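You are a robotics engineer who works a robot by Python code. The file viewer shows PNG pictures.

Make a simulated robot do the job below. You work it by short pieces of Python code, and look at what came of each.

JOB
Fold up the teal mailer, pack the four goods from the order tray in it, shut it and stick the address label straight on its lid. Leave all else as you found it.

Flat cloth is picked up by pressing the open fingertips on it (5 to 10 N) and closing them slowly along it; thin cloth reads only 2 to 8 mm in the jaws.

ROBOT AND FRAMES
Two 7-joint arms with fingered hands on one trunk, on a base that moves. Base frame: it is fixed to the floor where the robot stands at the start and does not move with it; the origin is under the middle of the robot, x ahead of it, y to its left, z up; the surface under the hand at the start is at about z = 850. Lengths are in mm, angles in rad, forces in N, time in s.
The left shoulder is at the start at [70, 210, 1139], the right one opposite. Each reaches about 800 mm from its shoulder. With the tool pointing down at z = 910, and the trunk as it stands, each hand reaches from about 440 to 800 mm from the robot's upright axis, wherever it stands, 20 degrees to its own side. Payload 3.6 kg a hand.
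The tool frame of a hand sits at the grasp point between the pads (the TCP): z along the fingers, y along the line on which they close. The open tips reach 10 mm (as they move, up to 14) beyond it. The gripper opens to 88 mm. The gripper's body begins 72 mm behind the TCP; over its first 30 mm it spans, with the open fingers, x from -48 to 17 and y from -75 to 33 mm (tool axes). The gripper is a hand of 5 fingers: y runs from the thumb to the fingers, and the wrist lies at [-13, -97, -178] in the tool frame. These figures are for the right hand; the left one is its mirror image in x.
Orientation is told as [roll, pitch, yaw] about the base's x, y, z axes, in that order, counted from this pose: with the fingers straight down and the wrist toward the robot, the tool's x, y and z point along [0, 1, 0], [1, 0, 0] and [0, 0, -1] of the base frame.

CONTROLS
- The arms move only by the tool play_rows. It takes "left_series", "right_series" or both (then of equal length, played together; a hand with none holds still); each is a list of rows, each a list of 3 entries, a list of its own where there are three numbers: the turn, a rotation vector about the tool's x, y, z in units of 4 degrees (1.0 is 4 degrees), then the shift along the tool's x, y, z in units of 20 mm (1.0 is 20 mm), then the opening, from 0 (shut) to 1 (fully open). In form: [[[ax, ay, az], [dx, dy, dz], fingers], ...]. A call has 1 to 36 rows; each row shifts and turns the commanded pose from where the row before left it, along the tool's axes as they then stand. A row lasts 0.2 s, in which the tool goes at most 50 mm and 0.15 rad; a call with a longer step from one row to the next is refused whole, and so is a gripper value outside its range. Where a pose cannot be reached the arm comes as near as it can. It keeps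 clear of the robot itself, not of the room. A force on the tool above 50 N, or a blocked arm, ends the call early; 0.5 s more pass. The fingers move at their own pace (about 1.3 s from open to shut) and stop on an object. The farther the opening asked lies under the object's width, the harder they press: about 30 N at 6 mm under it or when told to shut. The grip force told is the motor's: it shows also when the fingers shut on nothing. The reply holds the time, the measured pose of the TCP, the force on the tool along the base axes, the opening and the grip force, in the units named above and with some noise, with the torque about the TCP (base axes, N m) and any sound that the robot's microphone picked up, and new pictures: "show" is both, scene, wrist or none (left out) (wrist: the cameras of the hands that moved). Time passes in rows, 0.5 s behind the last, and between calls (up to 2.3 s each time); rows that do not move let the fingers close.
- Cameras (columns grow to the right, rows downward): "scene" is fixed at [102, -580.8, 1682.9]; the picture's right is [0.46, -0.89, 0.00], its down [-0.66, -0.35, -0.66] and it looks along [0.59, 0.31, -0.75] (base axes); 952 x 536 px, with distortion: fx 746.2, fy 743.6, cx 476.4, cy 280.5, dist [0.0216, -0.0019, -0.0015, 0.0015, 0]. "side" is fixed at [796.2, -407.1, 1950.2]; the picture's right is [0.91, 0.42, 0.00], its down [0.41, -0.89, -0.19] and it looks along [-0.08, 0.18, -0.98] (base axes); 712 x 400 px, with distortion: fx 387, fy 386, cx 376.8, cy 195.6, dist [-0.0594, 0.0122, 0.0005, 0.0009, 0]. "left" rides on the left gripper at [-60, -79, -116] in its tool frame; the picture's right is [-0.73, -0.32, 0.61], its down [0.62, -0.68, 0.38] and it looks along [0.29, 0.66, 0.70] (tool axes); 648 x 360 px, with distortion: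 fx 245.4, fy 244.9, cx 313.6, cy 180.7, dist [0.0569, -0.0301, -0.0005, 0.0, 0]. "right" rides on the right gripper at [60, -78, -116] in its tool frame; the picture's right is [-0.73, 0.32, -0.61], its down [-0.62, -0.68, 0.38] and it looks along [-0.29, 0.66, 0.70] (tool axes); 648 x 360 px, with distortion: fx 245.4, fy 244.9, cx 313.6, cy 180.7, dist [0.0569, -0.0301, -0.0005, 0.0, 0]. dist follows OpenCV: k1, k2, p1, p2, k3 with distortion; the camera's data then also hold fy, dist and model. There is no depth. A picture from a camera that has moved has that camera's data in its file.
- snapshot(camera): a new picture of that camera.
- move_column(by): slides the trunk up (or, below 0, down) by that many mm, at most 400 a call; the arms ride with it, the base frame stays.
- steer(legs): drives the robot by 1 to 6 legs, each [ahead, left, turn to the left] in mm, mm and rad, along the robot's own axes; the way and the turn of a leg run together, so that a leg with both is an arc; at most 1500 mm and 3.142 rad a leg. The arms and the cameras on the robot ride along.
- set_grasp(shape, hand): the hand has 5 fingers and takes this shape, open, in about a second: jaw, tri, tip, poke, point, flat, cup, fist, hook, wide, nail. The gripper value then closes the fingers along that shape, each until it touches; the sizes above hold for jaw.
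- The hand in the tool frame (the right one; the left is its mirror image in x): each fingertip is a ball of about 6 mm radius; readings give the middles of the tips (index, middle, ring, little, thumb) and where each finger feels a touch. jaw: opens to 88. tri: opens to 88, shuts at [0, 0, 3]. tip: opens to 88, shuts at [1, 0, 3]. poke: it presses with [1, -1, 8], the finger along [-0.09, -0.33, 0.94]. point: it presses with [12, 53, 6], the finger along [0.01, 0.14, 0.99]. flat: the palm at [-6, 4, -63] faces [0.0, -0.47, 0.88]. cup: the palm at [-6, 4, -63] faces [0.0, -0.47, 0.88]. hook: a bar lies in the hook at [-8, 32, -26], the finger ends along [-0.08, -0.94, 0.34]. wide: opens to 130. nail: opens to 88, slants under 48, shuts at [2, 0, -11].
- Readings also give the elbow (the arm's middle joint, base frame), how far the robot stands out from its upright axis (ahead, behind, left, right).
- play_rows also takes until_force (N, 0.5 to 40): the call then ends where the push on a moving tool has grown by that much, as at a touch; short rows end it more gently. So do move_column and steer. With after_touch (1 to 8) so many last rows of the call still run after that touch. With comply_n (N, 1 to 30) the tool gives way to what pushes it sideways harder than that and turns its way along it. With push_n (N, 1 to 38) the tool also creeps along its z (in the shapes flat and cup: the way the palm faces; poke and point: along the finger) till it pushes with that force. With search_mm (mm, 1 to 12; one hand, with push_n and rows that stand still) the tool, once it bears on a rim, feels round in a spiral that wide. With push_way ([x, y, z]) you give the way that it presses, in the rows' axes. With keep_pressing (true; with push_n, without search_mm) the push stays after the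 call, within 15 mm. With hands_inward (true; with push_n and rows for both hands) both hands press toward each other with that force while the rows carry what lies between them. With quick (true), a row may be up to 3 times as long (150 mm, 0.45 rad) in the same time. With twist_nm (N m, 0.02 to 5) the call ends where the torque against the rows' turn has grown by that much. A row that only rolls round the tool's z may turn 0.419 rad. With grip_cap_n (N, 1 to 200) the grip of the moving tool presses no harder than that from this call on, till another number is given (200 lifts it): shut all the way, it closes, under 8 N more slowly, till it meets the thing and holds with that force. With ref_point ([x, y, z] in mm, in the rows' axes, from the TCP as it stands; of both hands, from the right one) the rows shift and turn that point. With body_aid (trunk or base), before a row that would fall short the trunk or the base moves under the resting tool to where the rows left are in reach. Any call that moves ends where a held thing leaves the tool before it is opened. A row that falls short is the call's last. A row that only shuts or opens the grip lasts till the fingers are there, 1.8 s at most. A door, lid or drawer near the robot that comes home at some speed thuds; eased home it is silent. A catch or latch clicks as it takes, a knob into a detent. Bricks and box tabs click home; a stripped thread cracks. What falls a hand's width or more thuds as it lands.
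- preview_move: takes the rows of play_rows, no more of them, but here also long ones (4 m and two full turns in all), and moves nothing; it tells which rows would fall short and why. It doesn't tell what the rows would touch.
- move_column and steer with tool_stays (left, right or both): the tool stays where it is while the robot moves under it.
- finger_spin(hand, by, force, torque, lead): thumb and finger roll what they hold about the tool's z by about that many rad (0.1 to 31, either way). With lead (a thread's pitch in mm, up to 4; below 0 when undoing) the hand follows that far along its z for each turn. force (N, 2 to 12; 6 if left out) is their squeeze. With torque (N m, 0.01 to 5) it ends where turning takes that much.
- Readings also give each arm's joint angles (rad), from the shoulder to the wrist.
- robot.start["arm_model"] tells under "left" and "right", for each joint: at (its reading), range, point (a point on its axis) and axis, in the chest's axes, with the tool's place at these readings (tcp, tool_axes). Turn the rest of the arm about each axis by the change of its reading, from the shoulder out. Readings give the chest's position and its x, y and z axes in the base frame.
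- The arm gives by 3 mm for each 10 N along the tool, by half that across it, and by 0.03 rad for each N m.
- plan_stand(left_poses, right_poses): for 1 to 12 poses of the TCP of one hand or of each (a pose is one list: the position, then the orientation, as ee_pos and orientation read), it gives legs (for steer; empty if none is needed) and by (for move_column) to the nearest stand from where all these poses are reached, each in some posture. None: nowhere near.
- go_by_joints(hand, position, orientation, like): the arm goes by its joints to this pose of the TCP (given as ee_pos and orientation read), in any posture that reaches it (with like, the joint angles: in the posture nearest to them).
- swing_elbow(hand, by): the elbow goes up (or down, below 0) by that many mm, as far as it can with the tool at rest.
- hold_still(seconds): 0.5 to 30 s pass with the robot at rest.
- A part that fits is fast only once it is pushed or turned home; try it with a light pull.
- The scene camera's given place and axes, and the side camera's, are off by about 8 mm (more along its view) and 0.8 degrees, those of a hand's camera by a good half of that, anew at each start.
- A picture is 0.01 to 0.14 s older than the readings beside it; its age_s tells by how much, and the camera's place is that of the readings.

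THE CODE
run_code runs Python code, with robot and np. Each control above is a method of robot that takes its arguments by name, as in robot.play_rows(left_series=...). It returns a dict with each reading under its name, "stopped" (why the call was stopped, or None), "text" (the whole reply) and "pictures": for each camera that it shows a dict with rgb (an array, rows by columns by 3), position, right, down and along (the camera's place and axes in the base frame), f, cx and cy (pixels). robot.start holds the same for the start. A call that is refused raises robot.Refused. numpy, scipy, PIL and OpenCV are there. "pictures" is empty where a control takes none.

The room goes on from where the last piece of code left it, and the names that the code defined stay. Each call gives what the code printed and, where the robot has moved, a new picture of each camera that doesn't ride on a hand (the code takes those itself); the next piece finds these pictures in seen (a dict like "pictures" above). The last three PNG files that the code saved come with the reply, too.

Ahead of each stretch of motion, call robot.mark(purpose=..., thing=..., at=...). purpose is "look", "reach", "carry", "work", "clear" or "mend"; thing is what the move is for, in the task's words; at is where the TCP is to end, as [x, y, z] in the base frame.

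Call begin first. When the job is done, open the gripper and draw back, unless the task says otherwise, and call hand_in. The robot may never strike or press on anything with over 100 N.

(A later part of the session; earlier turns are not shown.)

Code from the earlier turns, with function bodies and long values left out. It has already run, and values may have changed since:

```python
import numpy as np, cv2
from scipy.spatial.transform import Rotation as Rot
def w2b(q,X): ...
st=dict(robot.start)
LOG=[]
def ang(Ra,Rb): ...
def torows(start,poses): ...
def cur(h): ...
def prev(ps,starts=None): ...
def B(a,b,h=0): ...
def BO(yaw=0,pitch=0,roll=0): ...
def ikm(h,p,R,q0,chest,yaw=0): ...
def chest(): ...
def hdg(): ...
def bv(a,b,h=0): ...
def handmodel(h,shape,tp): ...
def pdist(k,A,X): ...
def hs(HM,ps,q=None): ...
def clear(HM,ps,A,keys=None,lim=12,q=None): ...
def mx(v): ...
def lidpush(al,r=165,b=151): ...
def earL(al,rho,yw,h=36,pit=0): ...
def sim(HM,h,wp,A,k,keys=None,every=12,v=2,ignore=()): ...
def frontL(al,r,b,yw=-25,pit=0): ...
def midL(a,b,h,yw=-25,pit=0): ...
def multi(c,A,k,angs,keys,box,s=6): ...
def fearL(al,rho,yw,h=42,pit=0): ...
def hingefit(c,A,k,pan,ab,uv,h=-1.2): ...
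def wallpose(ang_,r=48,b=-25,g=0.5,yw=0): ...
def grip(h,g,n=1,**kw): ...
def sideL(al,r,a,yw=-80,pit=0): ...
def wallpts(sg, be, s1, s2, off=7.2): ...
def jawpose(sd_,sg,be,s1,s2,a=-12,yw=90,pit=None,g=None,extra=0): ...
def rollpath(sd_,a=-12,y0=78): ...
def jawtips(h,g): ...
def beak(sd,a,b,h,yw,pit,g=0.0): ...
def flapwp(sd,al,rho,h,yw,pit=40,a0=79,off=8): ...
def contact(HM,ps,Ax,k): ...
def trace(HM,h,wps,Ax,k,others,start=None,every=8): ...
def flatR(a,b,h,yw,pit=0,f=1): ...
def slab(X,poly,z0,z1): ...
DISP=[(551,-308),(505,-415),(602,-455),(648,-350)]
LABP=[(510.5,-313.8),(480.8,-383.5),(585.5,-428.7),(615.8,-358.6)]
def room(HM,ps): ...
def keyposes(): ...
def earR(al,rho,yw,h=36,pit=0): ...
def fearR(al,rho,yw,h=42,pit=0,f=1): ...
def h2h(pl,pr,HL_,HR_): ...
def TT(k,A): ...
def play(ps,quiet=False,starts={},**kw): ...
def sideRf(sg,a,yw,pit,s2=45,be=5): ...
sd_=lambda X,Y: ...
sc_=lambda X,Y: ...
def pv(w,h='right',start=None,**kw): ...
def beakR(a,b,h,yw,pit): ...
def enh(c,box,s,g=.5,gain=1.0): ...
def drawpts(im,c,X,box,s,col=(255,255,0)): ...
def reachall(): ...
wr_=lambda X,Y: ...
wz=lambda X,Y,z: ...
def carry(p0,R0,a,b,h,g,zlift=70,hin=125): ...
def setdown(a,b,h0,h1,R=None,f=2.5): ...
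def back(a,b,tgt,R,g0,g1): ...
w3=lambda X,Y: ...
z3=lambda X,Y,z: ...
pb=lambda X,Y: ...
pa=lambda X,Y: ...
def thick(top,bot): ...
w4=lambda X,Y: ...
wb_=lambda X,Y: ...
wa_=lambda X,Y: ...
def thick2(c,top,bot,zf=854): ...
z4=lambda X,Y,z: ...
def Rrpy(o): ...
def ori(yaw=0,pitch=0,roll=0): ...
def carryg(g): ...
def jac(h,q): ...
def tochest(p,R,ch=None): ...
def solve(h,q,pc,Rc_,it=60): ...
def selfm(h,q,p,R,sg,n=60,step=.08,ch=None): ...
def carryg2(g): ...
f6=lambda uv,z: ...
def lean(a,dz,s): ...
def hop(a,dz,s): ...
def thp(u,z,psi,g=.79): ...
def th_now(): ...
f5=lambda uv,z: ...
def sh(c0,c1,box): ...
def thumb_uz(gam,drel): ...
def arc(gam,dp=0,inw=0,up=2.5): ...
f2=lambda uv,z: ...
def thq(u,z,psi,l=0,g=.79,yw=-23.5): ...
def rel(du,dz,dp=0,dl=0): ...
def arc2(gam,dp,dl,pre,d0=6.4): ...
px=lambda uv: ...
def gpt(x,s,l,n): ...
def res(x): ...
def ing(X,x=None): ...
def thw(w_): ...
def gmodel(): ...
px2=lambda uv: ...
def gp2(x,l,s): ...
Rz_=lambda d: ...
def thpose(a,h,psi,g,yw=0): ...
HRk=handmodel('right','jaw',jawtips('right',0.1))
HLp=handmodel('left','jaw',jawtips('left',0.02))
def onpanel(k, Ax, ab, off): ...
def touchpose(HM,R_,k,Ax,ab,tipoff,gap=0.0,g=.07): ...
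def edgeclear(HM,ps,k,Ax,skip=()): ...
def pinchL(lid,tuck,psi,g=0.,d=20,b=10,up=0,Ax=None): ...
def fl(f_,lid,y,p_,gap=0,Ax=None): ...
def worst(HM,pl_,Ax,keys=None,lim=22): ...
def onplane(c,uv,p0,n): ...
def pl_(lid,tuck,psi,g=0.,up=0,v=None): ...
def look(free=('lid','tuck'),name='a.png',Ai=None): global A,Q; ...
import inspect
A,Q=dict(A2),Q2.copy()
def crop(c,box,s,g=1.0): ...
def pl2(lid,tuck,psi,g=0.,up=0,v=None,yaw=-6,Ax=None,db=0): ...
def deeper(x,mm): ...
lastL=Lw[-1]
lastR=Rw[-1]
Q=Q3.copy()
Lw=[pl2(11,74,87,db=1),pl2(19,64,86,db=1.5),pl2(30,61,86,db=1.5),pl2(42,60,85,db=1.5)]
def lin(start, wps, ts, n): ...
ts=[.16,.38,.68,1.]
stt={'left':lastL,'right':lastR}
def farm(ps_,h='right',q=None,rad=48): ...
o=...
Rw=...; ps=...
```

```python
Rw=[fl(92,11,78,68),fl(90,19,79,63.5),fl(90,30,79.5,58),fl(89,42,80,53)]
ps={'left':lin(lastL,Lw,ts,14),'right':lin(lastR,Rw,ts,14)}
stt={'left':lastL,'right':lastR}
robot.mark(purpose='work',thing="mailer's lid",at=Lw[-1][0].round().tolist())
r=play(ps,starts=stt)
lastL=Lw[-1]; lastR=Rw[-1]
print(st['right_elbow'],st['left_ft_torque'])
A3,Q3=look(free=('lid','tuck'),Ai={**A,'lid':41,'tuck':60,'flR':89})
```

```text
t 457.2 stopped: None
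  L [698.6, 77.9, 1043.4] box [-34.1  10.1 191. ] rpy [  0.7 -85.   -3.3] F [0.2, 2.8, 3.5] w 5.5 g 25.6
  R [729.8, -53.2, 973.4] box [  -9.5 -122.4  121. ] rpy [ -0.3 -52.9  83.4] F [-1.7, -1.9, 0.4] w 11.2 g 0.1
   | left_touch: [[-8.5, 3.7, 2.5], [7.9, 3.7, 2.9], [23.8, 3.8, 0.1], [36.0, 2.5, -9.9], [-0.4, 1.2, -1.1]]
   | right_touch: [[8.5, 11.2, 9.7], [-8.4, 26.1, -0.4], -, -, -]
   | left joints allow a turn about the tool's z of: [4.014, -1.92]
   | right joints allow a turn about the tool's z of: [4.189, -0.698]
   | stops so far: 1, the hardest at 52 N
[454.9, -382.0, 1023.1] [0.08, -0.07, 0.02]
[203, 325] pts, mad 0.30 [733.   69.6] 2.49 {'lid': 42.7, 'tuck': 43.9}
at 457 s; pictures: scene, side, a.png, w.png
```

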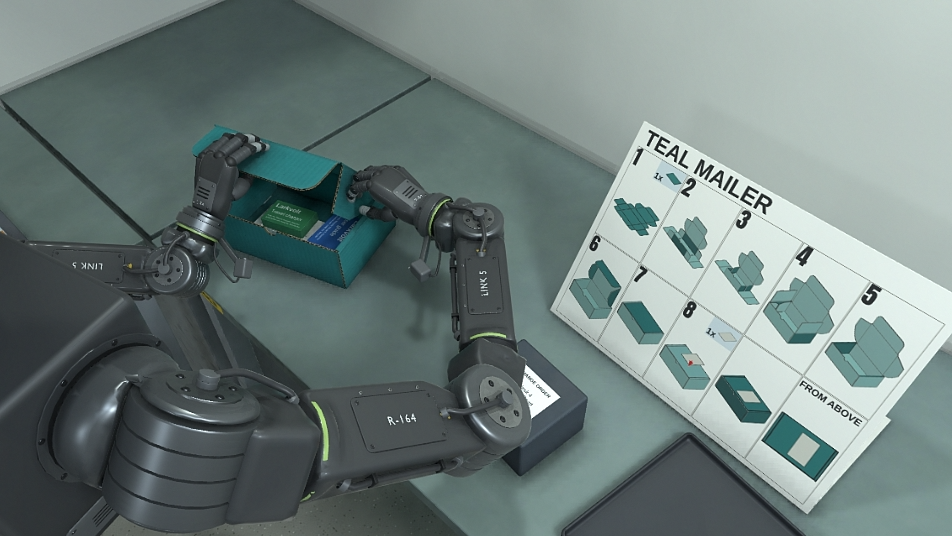

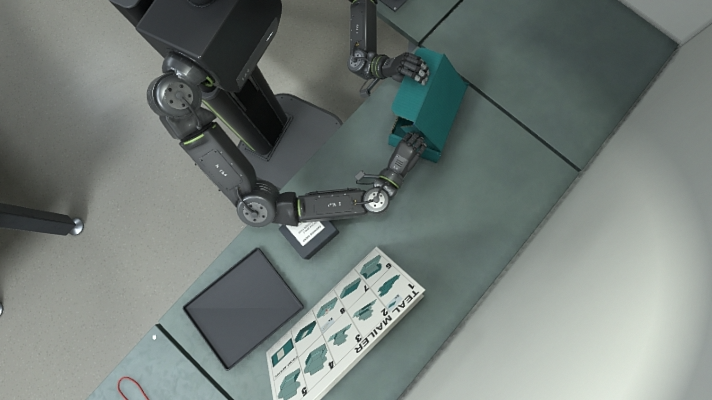

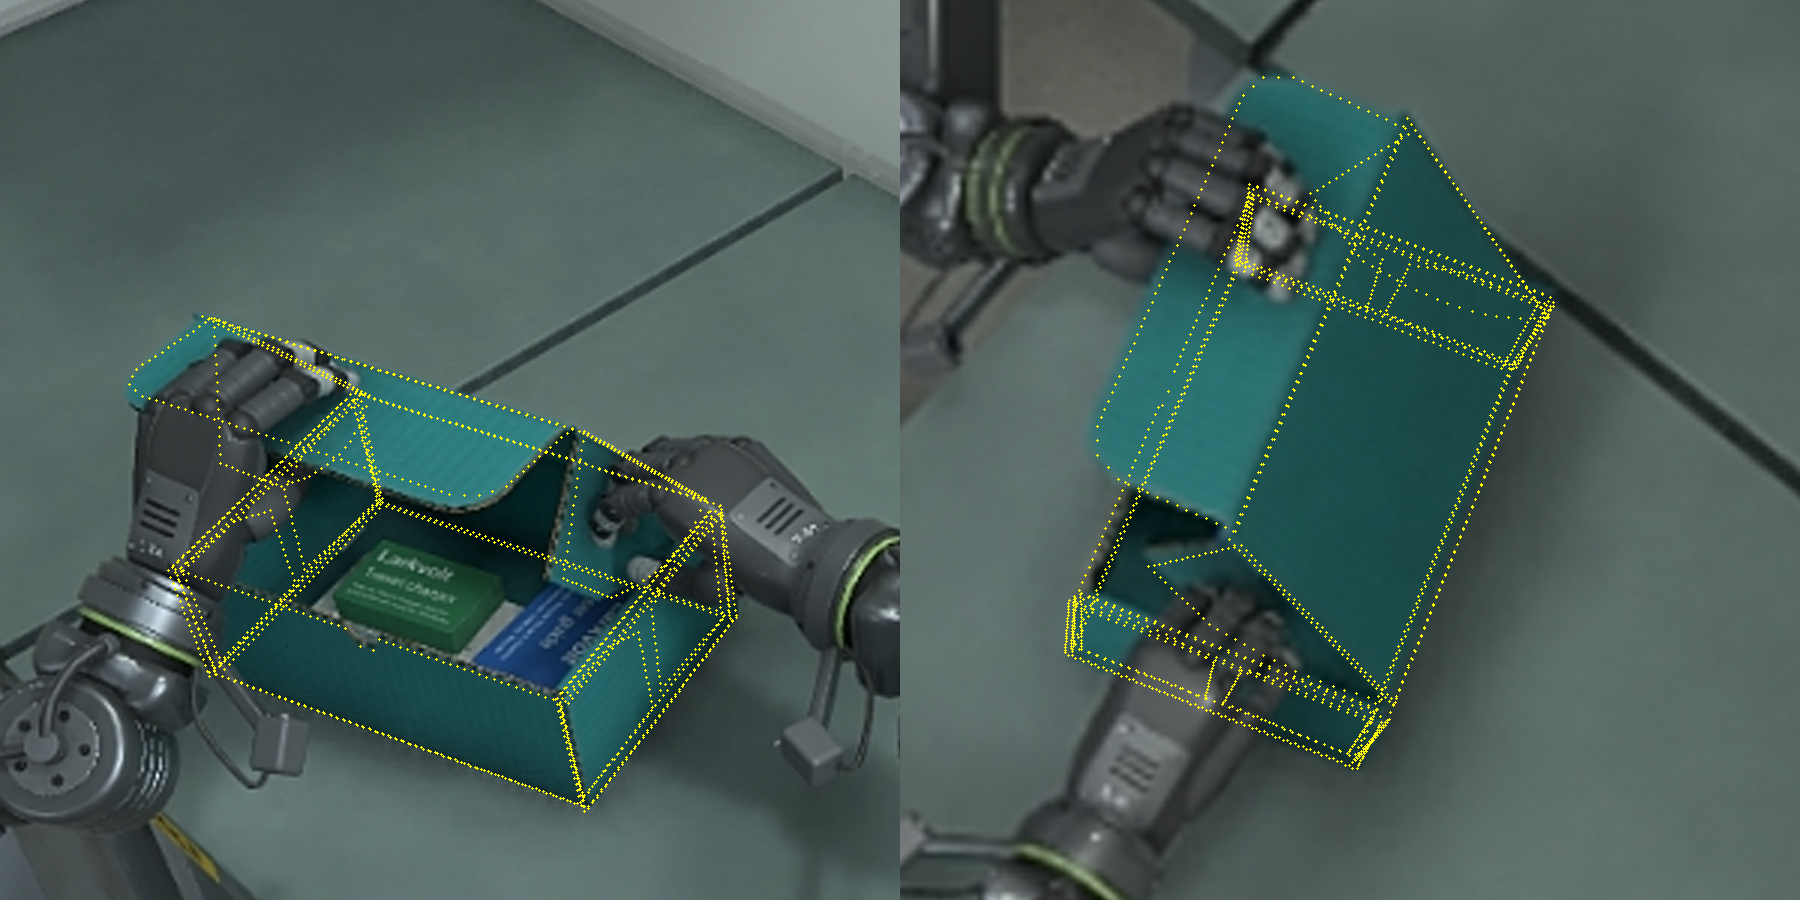

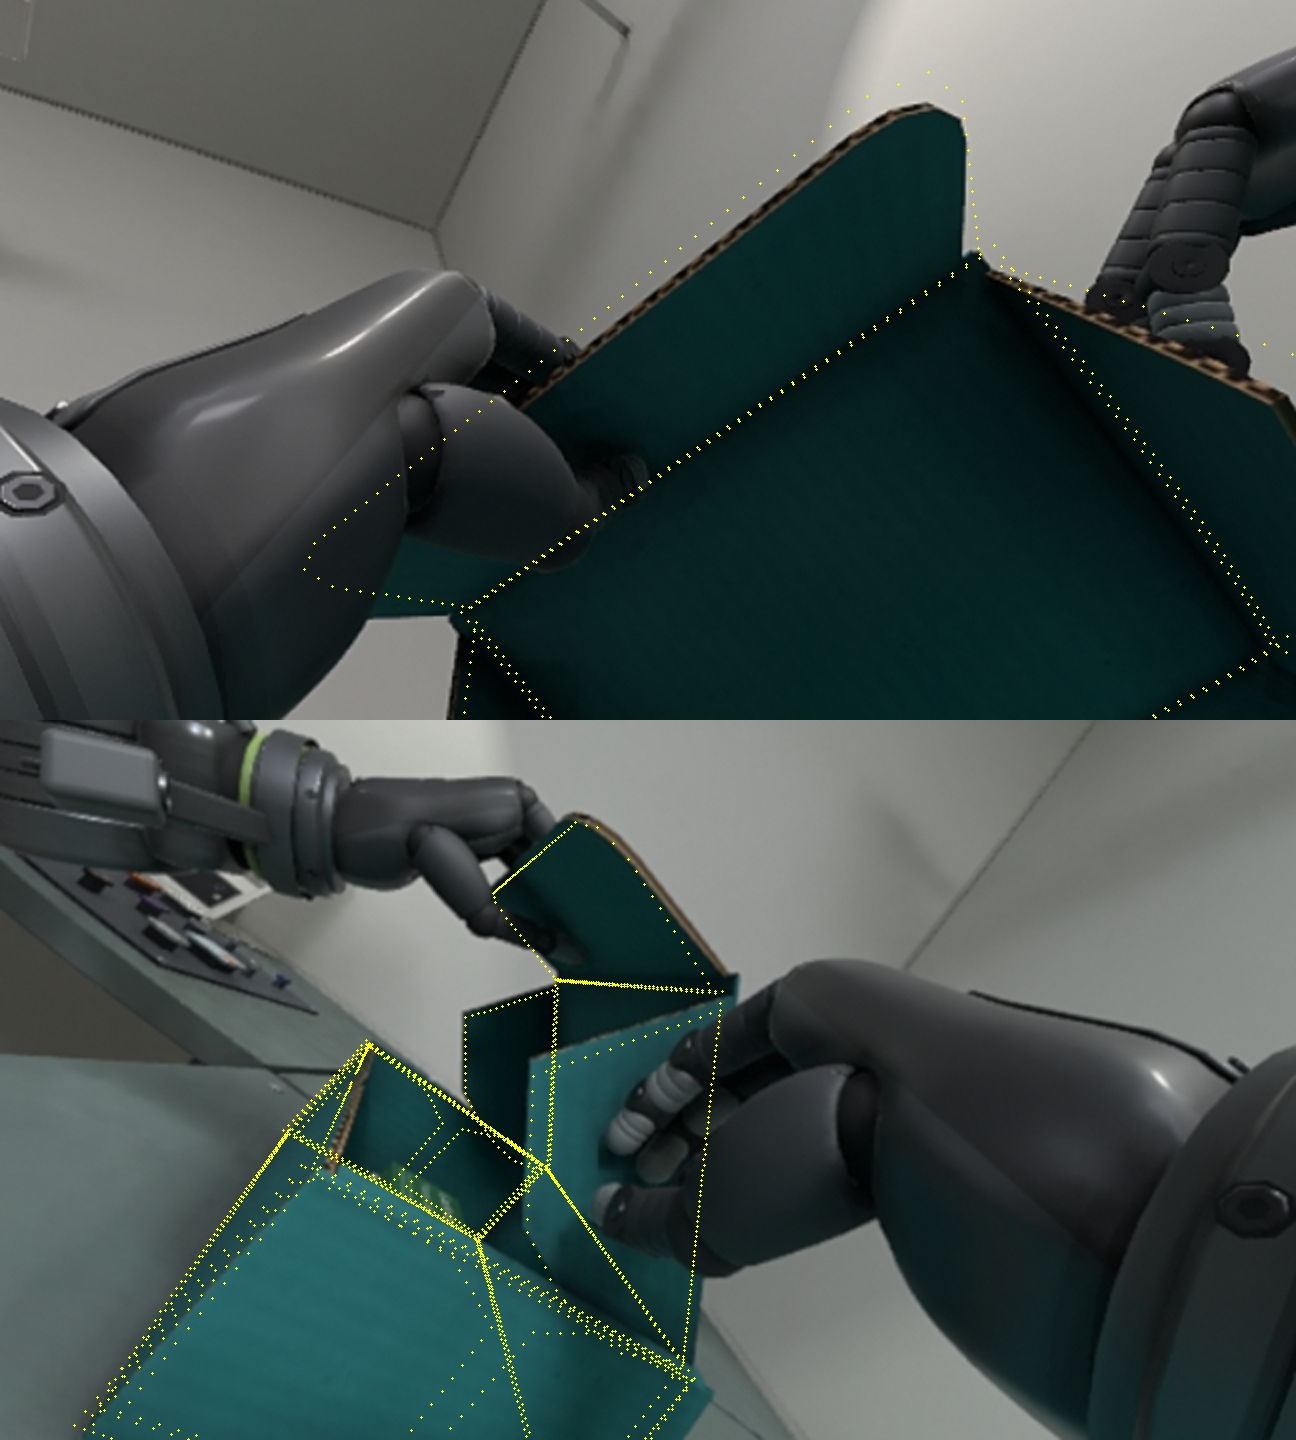

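```python
Q=Q3.copy(); A.update(lid=42.5,tuck=49,flR=92)
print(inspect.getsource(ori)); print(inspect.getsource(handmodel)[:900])
res=[]
qn=np.array(st['right_joint angles'])
for yaw in (60,80,95):
  for pit in (20,35,50):
    for tilt in (0,15,30):
        R_=Rot.from_rotvec(bv(0,1,0)*np.radians(tilt)).as_matrix()@BO(yaw,pit)
        out=[];ok=True
        for lid in (43,60,78):
            Ax={**A,'lid':lid}
            x,nm,ab,i=touchpose(HRk,R_,'lid',Ax,(152.7+62,-72),[0,0,3])
            X,r_=hs(HRk,x); d=pdist('lid',Ax,X)[0]-r_
            far=np.linalg.norm(HRk[0][:,:3],axis=1)>32
            out.append((nm,HRk[0][i,:3].round(0).tolist(),ab.tolist(),round(float(d[far].min()),1)))
            if lid in(43,78):
                o,_=farm([x]); out.append(o[0][1:])
        print(yaw,pit,tilt,int(np.degrees(ang(R_,lastR[1]))),out)
```

```text
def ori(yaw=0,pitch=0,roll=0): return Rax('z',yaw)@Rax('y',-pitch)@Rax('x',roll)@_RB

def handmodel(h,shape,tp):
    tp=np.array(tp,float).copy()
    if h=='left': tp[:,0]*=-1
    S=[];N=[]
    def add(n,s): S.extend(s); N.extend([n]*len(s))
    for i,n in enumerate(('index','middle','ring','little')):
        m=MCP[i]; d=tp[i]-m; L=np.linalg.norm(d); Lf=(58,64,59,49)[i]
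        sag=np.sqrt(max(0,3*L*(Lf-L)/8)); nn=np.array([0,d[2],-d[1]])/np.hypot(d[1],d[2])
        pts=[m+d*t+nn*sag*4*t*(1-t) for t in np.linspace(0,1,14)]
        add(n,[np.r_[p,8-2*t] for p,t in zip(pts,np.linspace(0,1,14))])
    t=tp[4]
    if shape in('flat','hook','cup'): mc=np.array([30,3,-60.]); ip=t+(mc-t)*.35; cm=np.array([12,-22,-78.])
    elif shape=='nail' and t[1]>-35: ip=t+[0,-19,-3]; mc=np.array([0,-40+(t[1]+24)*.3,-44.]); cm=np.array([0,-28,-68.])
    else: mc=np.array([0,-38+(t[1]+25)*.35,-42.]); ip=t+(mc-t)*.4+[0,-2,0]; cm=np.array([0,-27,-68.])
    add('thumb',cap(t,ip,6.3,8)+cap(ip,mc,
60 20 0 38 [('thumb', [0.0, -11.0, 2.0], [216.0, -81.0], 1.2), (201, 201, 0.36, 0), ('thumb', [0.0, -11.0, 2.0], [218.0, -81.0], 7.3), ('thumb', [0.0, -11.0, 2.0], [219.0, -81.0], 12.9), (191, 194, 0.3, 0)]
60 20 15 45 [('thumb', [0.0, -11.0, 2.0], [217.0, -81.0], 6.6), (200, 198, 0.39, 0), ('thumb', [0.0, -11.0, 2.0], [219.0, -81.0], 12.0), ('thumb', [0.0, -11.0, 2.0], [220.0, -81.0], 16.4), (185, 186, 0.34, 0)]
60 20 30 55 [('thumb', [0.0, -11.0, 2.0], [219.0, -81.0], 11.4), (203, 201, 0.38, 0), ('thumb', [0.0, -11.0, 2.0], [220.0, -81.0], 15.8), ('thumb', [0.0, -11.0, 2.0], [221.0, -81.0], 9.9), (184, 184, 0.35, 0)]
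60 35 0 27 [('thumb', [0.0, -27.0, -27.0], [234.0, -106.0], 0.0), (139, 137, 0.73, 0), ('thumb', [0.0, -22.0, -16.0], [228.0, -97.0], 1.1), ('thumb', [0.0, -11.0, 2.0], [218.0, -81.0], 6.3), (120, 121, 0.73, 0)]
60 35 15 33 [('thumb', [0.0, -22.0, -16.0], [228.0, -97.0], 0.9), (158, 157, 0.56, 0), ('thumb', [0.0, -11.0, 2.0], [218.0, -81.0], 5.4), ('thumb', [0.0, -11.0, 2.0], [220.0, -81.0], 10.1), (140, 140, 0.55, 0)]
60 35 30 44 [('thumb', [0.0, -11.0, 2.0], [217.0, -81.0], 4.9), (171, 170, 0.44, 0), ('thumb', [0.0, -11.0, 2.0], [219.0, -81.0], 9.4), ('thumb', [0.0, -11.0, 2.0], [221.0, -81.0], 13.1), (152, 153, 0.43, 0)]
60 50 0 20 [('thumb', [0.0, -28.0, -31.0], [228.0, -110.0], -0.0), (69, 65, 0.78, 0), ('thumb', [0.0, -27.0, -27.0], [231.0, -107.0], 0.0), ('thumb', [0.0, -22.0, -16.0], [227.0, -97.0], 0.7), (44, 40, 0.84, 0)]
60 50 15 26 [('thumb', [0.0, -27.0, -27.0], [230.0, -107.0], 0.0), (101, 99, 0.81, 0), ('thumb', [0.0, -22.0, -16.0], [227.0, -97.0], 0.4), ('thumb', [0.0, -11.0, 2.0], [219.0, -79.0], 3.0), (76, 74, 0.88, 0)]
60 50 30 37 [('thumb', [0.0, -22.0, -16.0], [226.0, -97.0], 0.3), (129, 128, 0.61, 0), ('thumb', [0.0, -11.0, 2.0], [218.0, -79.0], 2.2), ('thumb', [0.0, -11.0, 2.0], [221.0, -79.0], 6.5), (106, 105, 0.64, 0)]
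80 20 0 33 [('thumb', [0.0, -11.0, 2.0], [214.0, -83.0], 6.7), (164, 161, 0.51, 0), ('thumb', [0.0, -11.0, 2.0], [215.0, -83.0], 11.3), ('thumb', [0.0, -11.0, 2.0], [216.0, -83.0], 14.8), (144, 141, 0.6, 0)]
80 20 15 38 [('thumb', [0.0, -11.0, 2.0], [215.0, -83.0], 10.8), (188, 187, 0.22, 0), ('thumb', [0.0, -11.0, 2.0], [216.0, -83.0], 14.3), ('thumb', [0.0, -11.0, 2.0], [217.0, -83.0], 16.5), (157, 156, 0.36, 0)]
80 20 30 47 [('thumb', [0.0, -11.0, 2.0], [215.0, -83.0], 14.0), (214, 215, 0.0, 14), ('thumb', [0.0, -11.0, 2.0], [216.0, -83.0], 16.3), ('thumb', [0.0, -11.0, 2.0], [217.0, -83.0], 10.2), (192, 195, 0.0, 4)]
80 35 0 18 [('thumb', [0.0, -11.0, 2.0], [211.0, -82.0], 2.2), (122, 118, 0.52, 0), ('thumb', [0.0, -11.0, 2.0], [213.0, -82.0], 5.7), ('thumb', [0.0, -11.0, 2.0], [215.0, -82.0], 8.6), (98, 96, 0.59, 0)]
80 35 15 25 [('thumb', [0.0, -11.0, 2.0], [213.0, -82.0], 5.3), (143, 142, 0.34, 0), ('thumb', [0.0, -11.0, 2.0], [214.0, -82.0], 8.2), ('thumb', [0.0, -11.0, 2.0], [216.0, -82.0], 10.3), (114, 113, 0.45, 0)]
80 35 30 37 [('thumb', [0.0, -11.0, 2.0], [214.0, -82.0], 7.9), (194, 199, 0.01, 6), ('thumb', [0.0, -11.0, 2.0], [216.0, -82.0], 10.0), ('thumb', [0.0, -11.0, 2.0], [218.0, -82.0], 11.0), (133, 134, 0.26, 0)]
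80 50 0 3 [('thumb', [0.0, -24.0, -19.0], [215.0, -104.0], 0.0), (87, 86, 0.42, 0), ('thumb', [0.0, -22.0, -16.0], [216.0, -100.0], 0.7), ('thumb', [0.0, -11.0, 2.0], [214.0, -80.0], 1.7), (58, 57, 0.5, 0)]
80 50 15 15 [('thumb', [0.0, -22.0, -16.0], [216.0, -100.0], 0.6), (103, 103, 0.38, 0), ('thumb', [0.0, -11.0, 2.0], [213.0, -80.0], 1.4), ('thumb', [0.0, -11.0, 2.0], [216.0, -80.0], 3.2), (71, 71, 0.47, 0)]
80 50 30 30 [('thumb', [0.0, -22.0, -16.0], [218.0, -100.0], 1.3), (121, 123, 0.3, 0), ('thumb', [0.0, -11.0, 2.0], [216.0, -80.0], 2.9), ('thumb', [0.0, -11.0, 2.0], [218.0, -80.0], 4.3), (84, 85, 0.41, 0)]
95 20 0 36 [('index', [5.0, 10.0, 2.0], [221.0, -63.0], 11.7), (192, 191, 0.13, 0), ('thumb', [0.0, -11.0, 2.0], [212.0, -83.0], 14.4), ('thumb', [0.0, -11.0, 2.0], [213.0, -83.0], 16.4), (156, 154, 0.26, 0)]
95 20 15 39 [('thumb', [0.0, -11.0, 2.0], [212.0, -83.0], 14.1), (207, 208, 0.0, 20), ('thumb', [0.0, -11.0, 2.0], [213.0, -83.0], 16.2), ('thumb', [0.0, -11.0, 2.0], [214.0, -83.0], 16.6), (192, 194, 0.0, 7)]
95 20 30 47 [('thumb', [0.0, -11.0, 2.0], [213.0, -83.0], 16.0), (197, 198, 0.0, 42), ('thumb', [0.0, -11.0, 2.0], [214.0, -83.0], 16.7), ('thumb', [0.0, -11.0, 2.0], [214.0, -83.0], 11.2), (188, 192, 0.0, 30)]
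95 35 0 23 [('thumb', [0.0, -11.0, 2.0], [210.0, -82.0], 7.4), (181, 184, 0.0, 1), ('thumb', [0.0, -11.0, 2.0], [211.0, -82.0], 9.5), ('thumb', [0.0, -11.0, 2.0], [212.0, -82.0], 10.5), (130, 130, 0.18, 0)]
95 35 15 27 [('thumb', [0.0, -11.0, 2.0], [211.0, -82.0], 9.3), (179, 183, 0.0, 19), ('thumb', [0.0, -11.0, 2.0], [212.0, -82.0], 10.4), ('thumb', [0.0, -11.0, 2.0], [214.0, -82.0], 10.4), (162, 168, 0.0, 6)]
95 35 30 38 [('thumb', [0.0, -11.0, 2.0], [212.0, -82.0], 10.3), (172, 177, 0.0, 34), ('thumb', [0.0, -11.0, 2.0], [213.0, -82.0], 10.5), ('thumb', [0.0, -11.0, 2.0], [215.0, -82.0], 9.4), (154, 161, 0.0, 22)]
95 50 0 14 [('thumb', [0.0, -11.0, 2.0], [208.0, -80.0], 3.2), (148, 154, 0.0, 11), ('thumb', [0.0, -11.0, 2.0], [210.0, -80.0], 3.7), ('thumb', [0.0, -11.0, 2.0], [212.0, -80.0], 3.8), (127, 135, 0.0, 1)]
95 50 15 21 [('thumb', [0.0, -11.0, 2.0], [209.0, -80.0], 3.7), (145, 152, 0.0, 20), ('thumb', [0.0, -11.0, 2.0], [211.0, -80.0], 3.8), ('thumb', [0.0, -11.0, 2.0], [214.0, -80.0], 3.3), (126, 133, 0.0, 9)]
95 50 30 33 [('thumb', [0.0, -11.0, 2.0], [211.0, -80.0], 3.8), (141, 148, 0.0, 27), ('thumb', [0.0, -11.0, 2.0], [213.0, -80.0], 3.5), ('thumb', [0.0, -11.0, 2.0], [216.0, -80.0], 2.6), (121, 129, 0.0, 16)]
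at 457 s; pictures: none, as the robot has not moved
```

```python
RRl=Rot.from_rotvec(bv(0,1,0)*np.radians(4)).as_matrix()@BO(78,27)
def rl(lid,gap=0,s=85,b=-45,Ax=None): return touchpose(HRk,RRl,'lid',{**(Ax or A),'lid':lid},(152.7+s,b),[0,-11,2],gap=gap)[0]
Lw=[pl2(48,61,83,db=1.5),pl2(53,62,81,db=1.5),pl2(55,62,80,db=1.5),pl2(55,62,80,db=1.5)]
e=rl(55,2.5)
Rw=[(B(-3,-134,133),BO(80,48),.07),(B(14,-120,162),BO(79,38),.07),(e[0]+bv(7,-14,11),RRl,.07),e]
ts=[.22,.45,.8,1.]
ps={'left':lin(lastL,Lw,ts,13),'right':lin(lastR,Rw,ts,13)}
stt={'left':lastL,'right':lastR}
r=prev(ps,stt)
u=np.arange(1,14)/13; u=.55*u+.45*(u*u*(3-2*u)); lids=np.interp(u,[0]+ts,[42.5,48,53,55,55])
for lid,a_,b_ in zip(lids,ps['left'],ps['right']):
    Ax={**A,'lid':lid,'tuck':50,'flR':87}
    print(round(lid),w2b(Q,a_[0]).round(0),clear(HLp,a_,Ax,lim=25,keys=['front','topL','sideL','flL']),room(HLp,a_)['table'],'| R',w2b(Q,b_[0]).round(0),clear(HRk,b_,Ax,lim=16),h2h(a_,b_,HLp,HRk))
print(farm(Rw)[0]); print(touchpose(HRk,RRl,'lid',{**A,'lid':55},(152.7+85,-45),[0,-11,2])[1:])
```

```text
preview: every row is in reach
left fingertips at the last pose, as now bent (base frame): [[681.0, 71.0, 1021.0], [682.0, 83.0, 1021.0], [680.0, 100.0, 1023.0], [671.0, 112.0, 1023.0], [676.0, 76.0, 1012.0]]
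right fingertips at the last pose, as now bent (base frame): [[754.0, 48.0, 998.0], [768.0, 45.0, 997.0], [782.0, 42.0, 999.0], [795.0, 38.0, 1008.0], [755.0, 27.0, 989.0]]
44 [-35.  11. 186.] {} ('wrist', 49) | R [  -7. -128.  122.] {'lid': ('middle', 9.4), 'flR': ('index', 3.2)} 124
45 [-39.  11. 183.] {} ('wrist', 47) | R [  -6. -132.  126.] {'lid': ('middle', 9.8), 'flR': ('index', 7.1)} 127
47 [-42.  11. 179.] {} ('wrist', 45) | R [  -4. -134.  131.] {'lid': ('middle', 9.9), 'flR': ('index', 9.4)} 128
49 [-46.  11. 174.] {} ('wrist', 43) | R [  -0. -133.  139.] {'lid': ('middle', 10.0), 'flR': ('index', 9.1)} 125
51 [-50.  11. 169.] {} ('wrist', 41) | R [   7. -128.  154.] {'lid': ('index', 6.8), 'flR': ('index', 6.8)} 121
53 [-52.  11. 165.] {} ('wrist', 74) | R [  14. -120.  162.] {'lid': ('index', 15.6), 'flR': ('index', 15.6)} 117
54 [-53.  11. 164.] {} ('wrist', 73) | R [  20. -104.  161.] {'lid': ('thumb', 11.6), 'flR': ('thumb', 11.6)} 107
54 [-54.  11. 162.] {} ('wrist', 72) | R [ 26. -82. 159.] {'lid': ('thumb', 14.0)} 93
55 [-55.  11. 161.] {} ('wrist', 72) | R [ 30. -61. 157.] {'lid': ('thumb', 15.6)} 84
55 [-55.  11. 161.] {} ('wrist', 73) | R [ 31. -49. 154.] {'lid': ('thumb', 15.1)} 79
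55 [-55.  11. 161.] {} ('wrist', 73) | R [ 30. -42. 150.] {'lid': ('thumb', 11.6)} 75
55 [-55.  11. 161.] {} ('wrist', 73) | R [ 27. -38. 147.] {'lid': ('thumb', 6.9)} 71
55 [-55.  11. 161.] {} ('wrist', 73) | R [ 24. -36. 143.] {'lid': ('thumb', 2.5)} 68
[([462.0, -394.0, 1044.0], 68, 64, 0.52, 0), ([490.0, -393.0, 1092.0], 122, 117, 0.6, 0), ([530.0, -327.0, 1135.0], 163, 159, 0.63, 0), ([531.0, -323.0, 1134.0], 161, 158, 0.68, 0)]
('thumb', array([238., -45.]), np.int64(56))
at 457 s; pictures: scene, side
```

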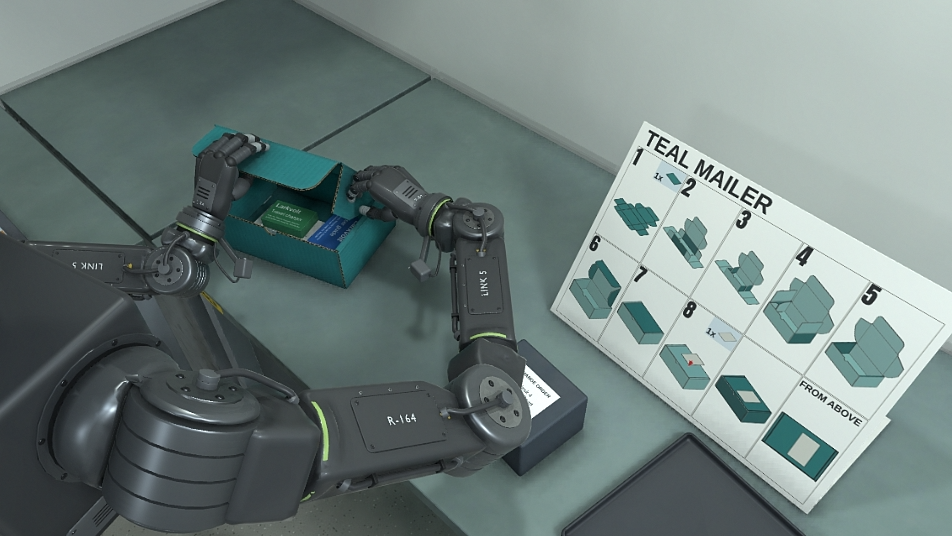

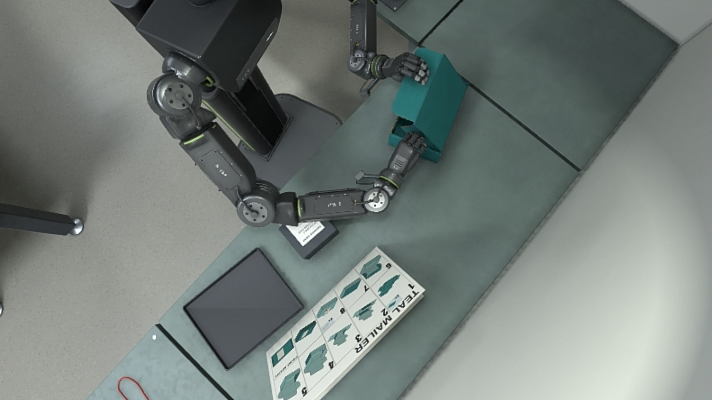

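```python
Rw=[(B(-3,-137,133),BO(80,48),.07),(B(14,-125,163),BO(79,38),.07),(e[0]+bv(7,-14,11),RRl,.07),e]
ps={'left':lin(lastL,Lw,ts,13),'right':lin(lastR,Rw,ts,13)}
robot.mark(purpose='work',thing="mailer's lid",at=e[0].round().tolist())
r=play(ps,starts=stt)
lastL=Lw[-1]; lastR=Rw[-1]
print(st['right_elbow'],st['left_elbow'],st['left_ft_torque'])
A3,Q3=look(free=('lid','tuck','back'),Ai={**A,'lid':55,'tuck':50,'flR':88})
```

```text
t 461.3 stopped: None
  L [674.8, 73.0, 1016.0] box [-58.    5.9 163.6] rpy [ -0.7 -80.2  -2.6] F [-3.3, -1.8, 4.2] w 4.0 g 26.0
  R [758.0, 36.9, 995.0] box [ 23.6 -33.8 142.6] rpy [  4.2 -26.1  79. ] F [-0.3, -0.1, 1.2] w 11.9 g 0.0
   | left_touch: [[-6.2, 4.4, 3.7], [9.0, 5.1, 5.6], [22.7, 3.9, 0.6], [34.8, 1.2, -9.3], [-0.9, 0.5, -0.5]]
   | left joints allow a turn about the tool's z of: [4.014, -1.745]
   | right joints allow a turn about the tool's z of: [0.349, -0.524]
   | stops so far: 1, the hardest at 52 N
[527.0, -322.1, 1118.1] [350.3, 353.1, 988.8] [0.11, -0.17, 0.0]
[278, 348] pts, mad 0.32 [738.   67.7] 2.92 {'lid': 53.5, 'tuck': 36.6, 'back': 89.0}
at 461 s; pictures: scene, side, a.png, w.png
```

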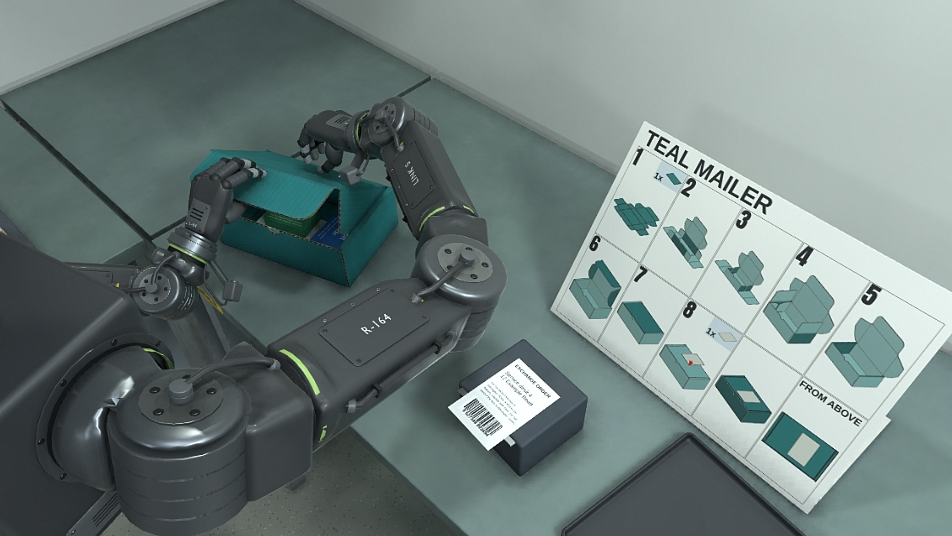

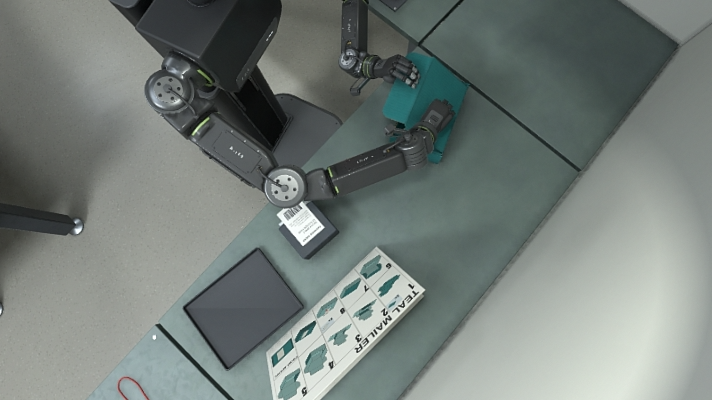

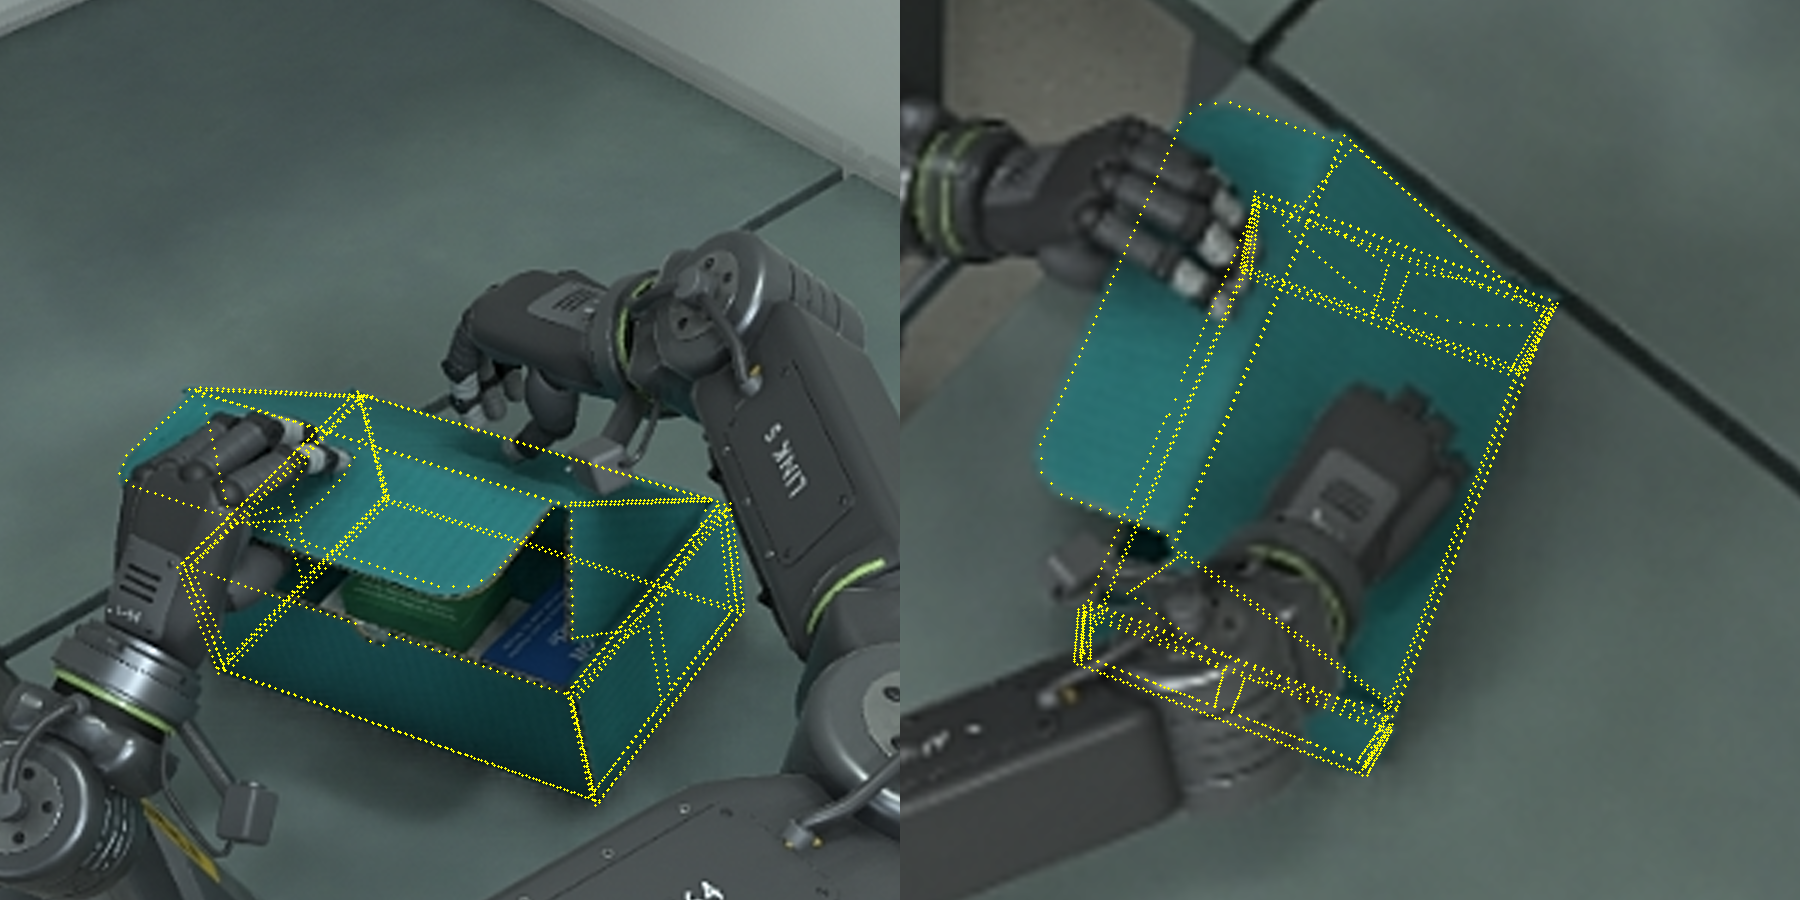

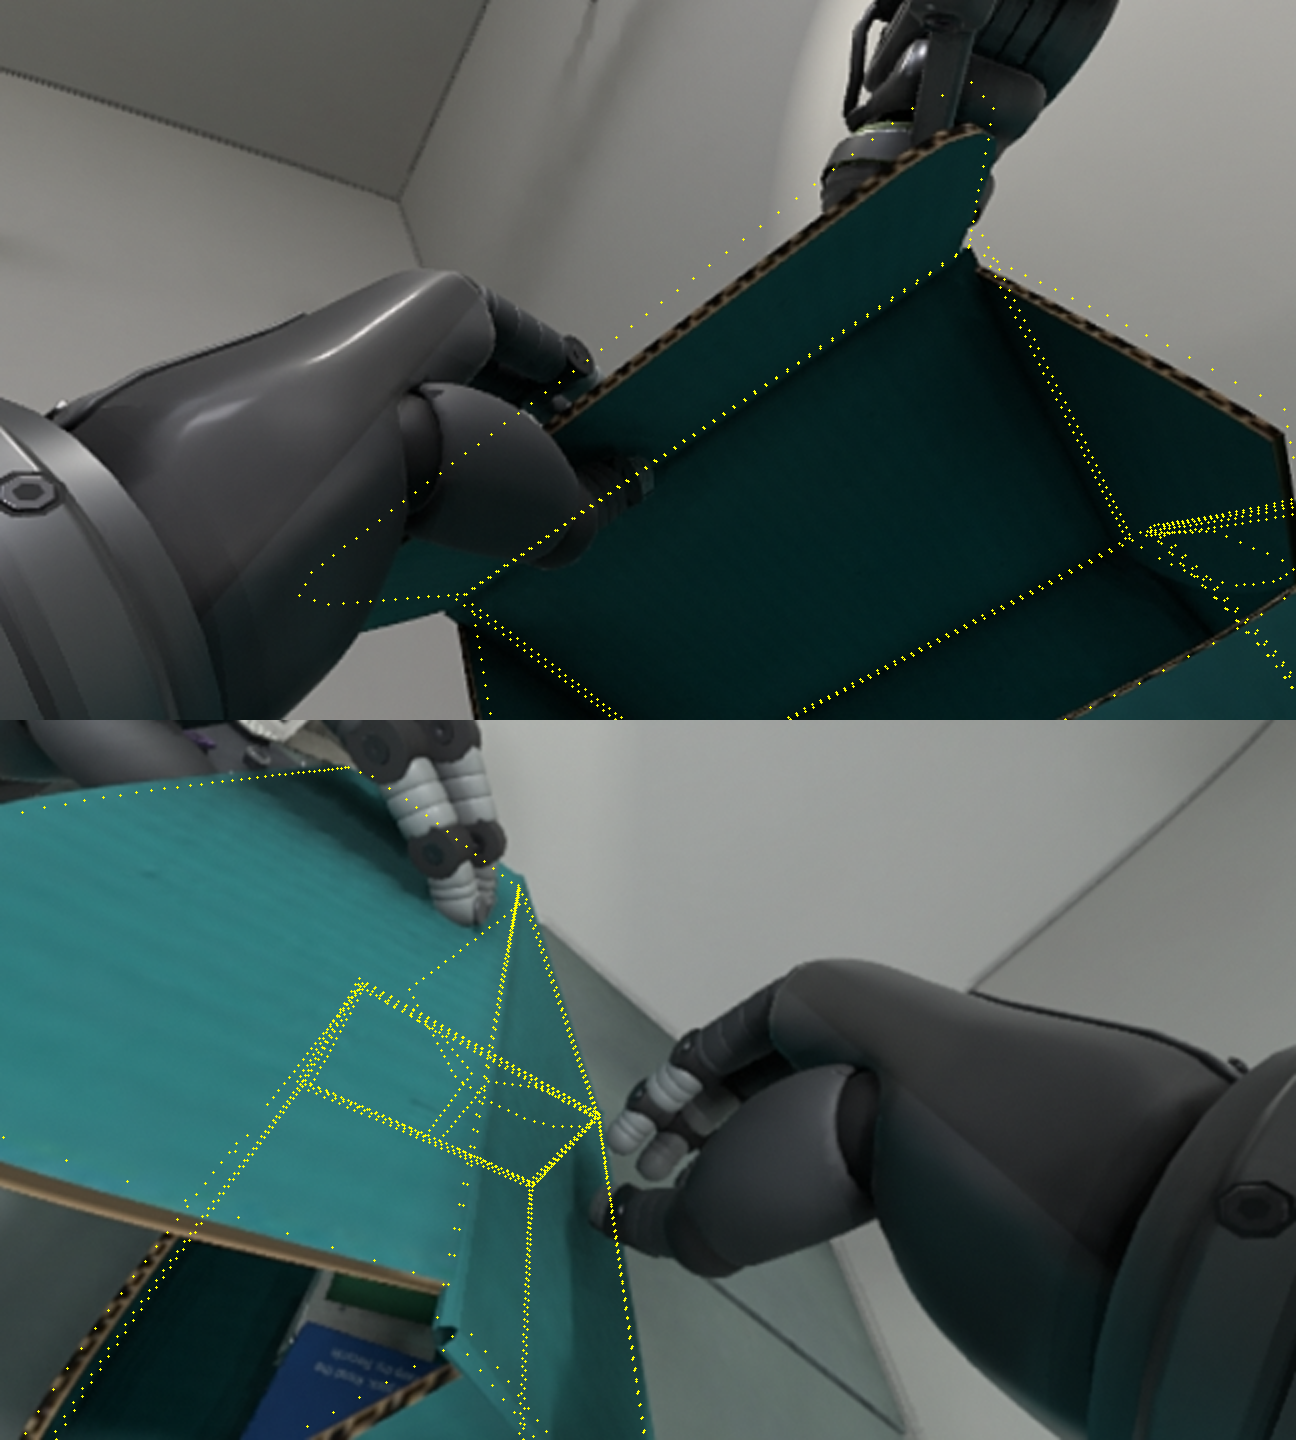

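```python
Q=Q3.copy(); A.update(lid=53.5,back=89,tuck=43,flR=87)
print('R gap',clear(HRk,cur('right'),A,lim=15), st['chest position'],st['chest axes'],st['robot x, y, heading'])
# known left jaw tips at various openings from the log
seen_={}
for l in LOG:
    if l.get('left_shape')=='jaw' and 'left_fingertips' in l and l.get('left_grasp_force',9)<1:
        seen_[int(round(l['left_grip_width']/6))]=(l['left_grip_width'],l['left_fingertips'])
for k in sorted(seen_): print(seen_[k])
seen_={}
for l in LOG:
    if l.get('right_shape')=='jaw' and 'right_fingertips' in l and l.get('right_grasp_force',9)<1:
        seen_[int(round(l['right_grip_width']/8))]=(l['right_grip_width'],l['right_fingertips'])
for k in sorted(seen_): print('R',seen_[k])
```

```text
R gap {'lid': ('thumb', 3.0)} [177.5, -47.0, 1207.0] [[0.9996, -0.0279, -0.0015], [0.0279, 0.9996, 0.0], [0.0015, 0.0, 1.0]] [175.1, -45.9, -0.03]
(11.4, [[-3.5, -2.8, -4.6], [9.4, -0.3, -5.6], [23.2, 14.9, 0.3], [35.4, 15.3, -10.0], [0.8, 6.9, -5.0]])
(16.6, [[-3.5, -4.0, -6.4], [8.9, 0.7, -7.3], [22.5, 25.7, 0.9], [35.5, 27.6, -10.2], [-0.9, 6.5, -5.9]])
(27.5, [[-5.1, 18.6, 2.8], [10.1, 19.2, 3.6], [22.1, 19.8, 0.3], [34.7, 20.9, -10.1], [-0.5, -20.3, 2.3]])
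(39.1, [[-5.6, 26.2, 2.9], [9.8, 26.1, 3.6], [23.4, 25.5, -0.2], [34.6, 27.7, -10.5], [0.0, -25.8, 1.7]])
(76.6, [[-5.1, 45.7, 2.7], [9.7, 44.0, 2.7], [23.0, 45.8, 0.2], [36.0, 44.7, -14.3], [0.7, -46.3, 2.0]])
(86.8, [[-5.3, 50.0, 2.2], [9.8, 50.2, 4.5], [22.6, 50.1, -0.9], [36.3, 46.8, -14.7], [0.0, -49.5, 1.1]])
(87.7, [[-4.5, 49.1, 1.8], [9.3, 49.5, 3.2], [24.6, 49.6, -0.3], [35.8, 47.7, -15.9], [-0.8, -50.6, 1.4]])
R (11.2, [[5.4, 11.8, 3.4], [-9.4, 12.1, 2.9], [-23.5, 13.0, -0.4], [-35.3, 15.2, -9.9], [0.0, -12.9, 2.4]])
R (27.3, [[5.0, 18.8, 2.5], [-9.3, 19.7, 3.3], [-22.8, 19.4, -0.4], [-36.0, 21.8, -10.3], [1.7, -19.4, 2.6]])
R (30.2, [[5.5, 18.6, 2.8], [-10.1, 21.3, 2.2], [-22.9, 22.0, 1.1], [-34.7, 22.8, -9.7], [-0.2, -18.3, 1.5]])
R (50.9, [[4.5, 33.0, 2.8], [-9.1, 31.1, 3.2], [-23.1, 32.0, -0.3], [-36.7, 35.0, -9.4], [-0.2, -31.7, 2.3]])
R (65.4, [[4.9, 37.7, 3.8], [-9.3, 38.4, 3.3], [-23.2, 37.5, 1.1], [-34.9, 39.2, -10.8], [0.1, -39.2, 2.6]])
R (69.7, [[4.0, 40.7, 3.0], [-8.9, 41.2, 2.6], [-23.3, 41.9, -0.3], [-34.9, 39.5, -11.8], [0.3, -41.8, 2.4]])
R (76.3, [[5.4, 43.1, 4.7], [-10.4, 43.0, 3.7], [-23.9, 43.8, 0.2], [-36.8, 40.6, -12.9], [-1.2, -43.5, 3.5]])
R (85.2, [[5.2, 48.7, 2.6], [-9.1, 49.5, 3.6], [-23.4, 50.6, -0.3], [-35.8, 48.8, -16.7], [0.3, -49.8, 1.5]])
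at 461 s; pictures: none, as the robot has not moved
```

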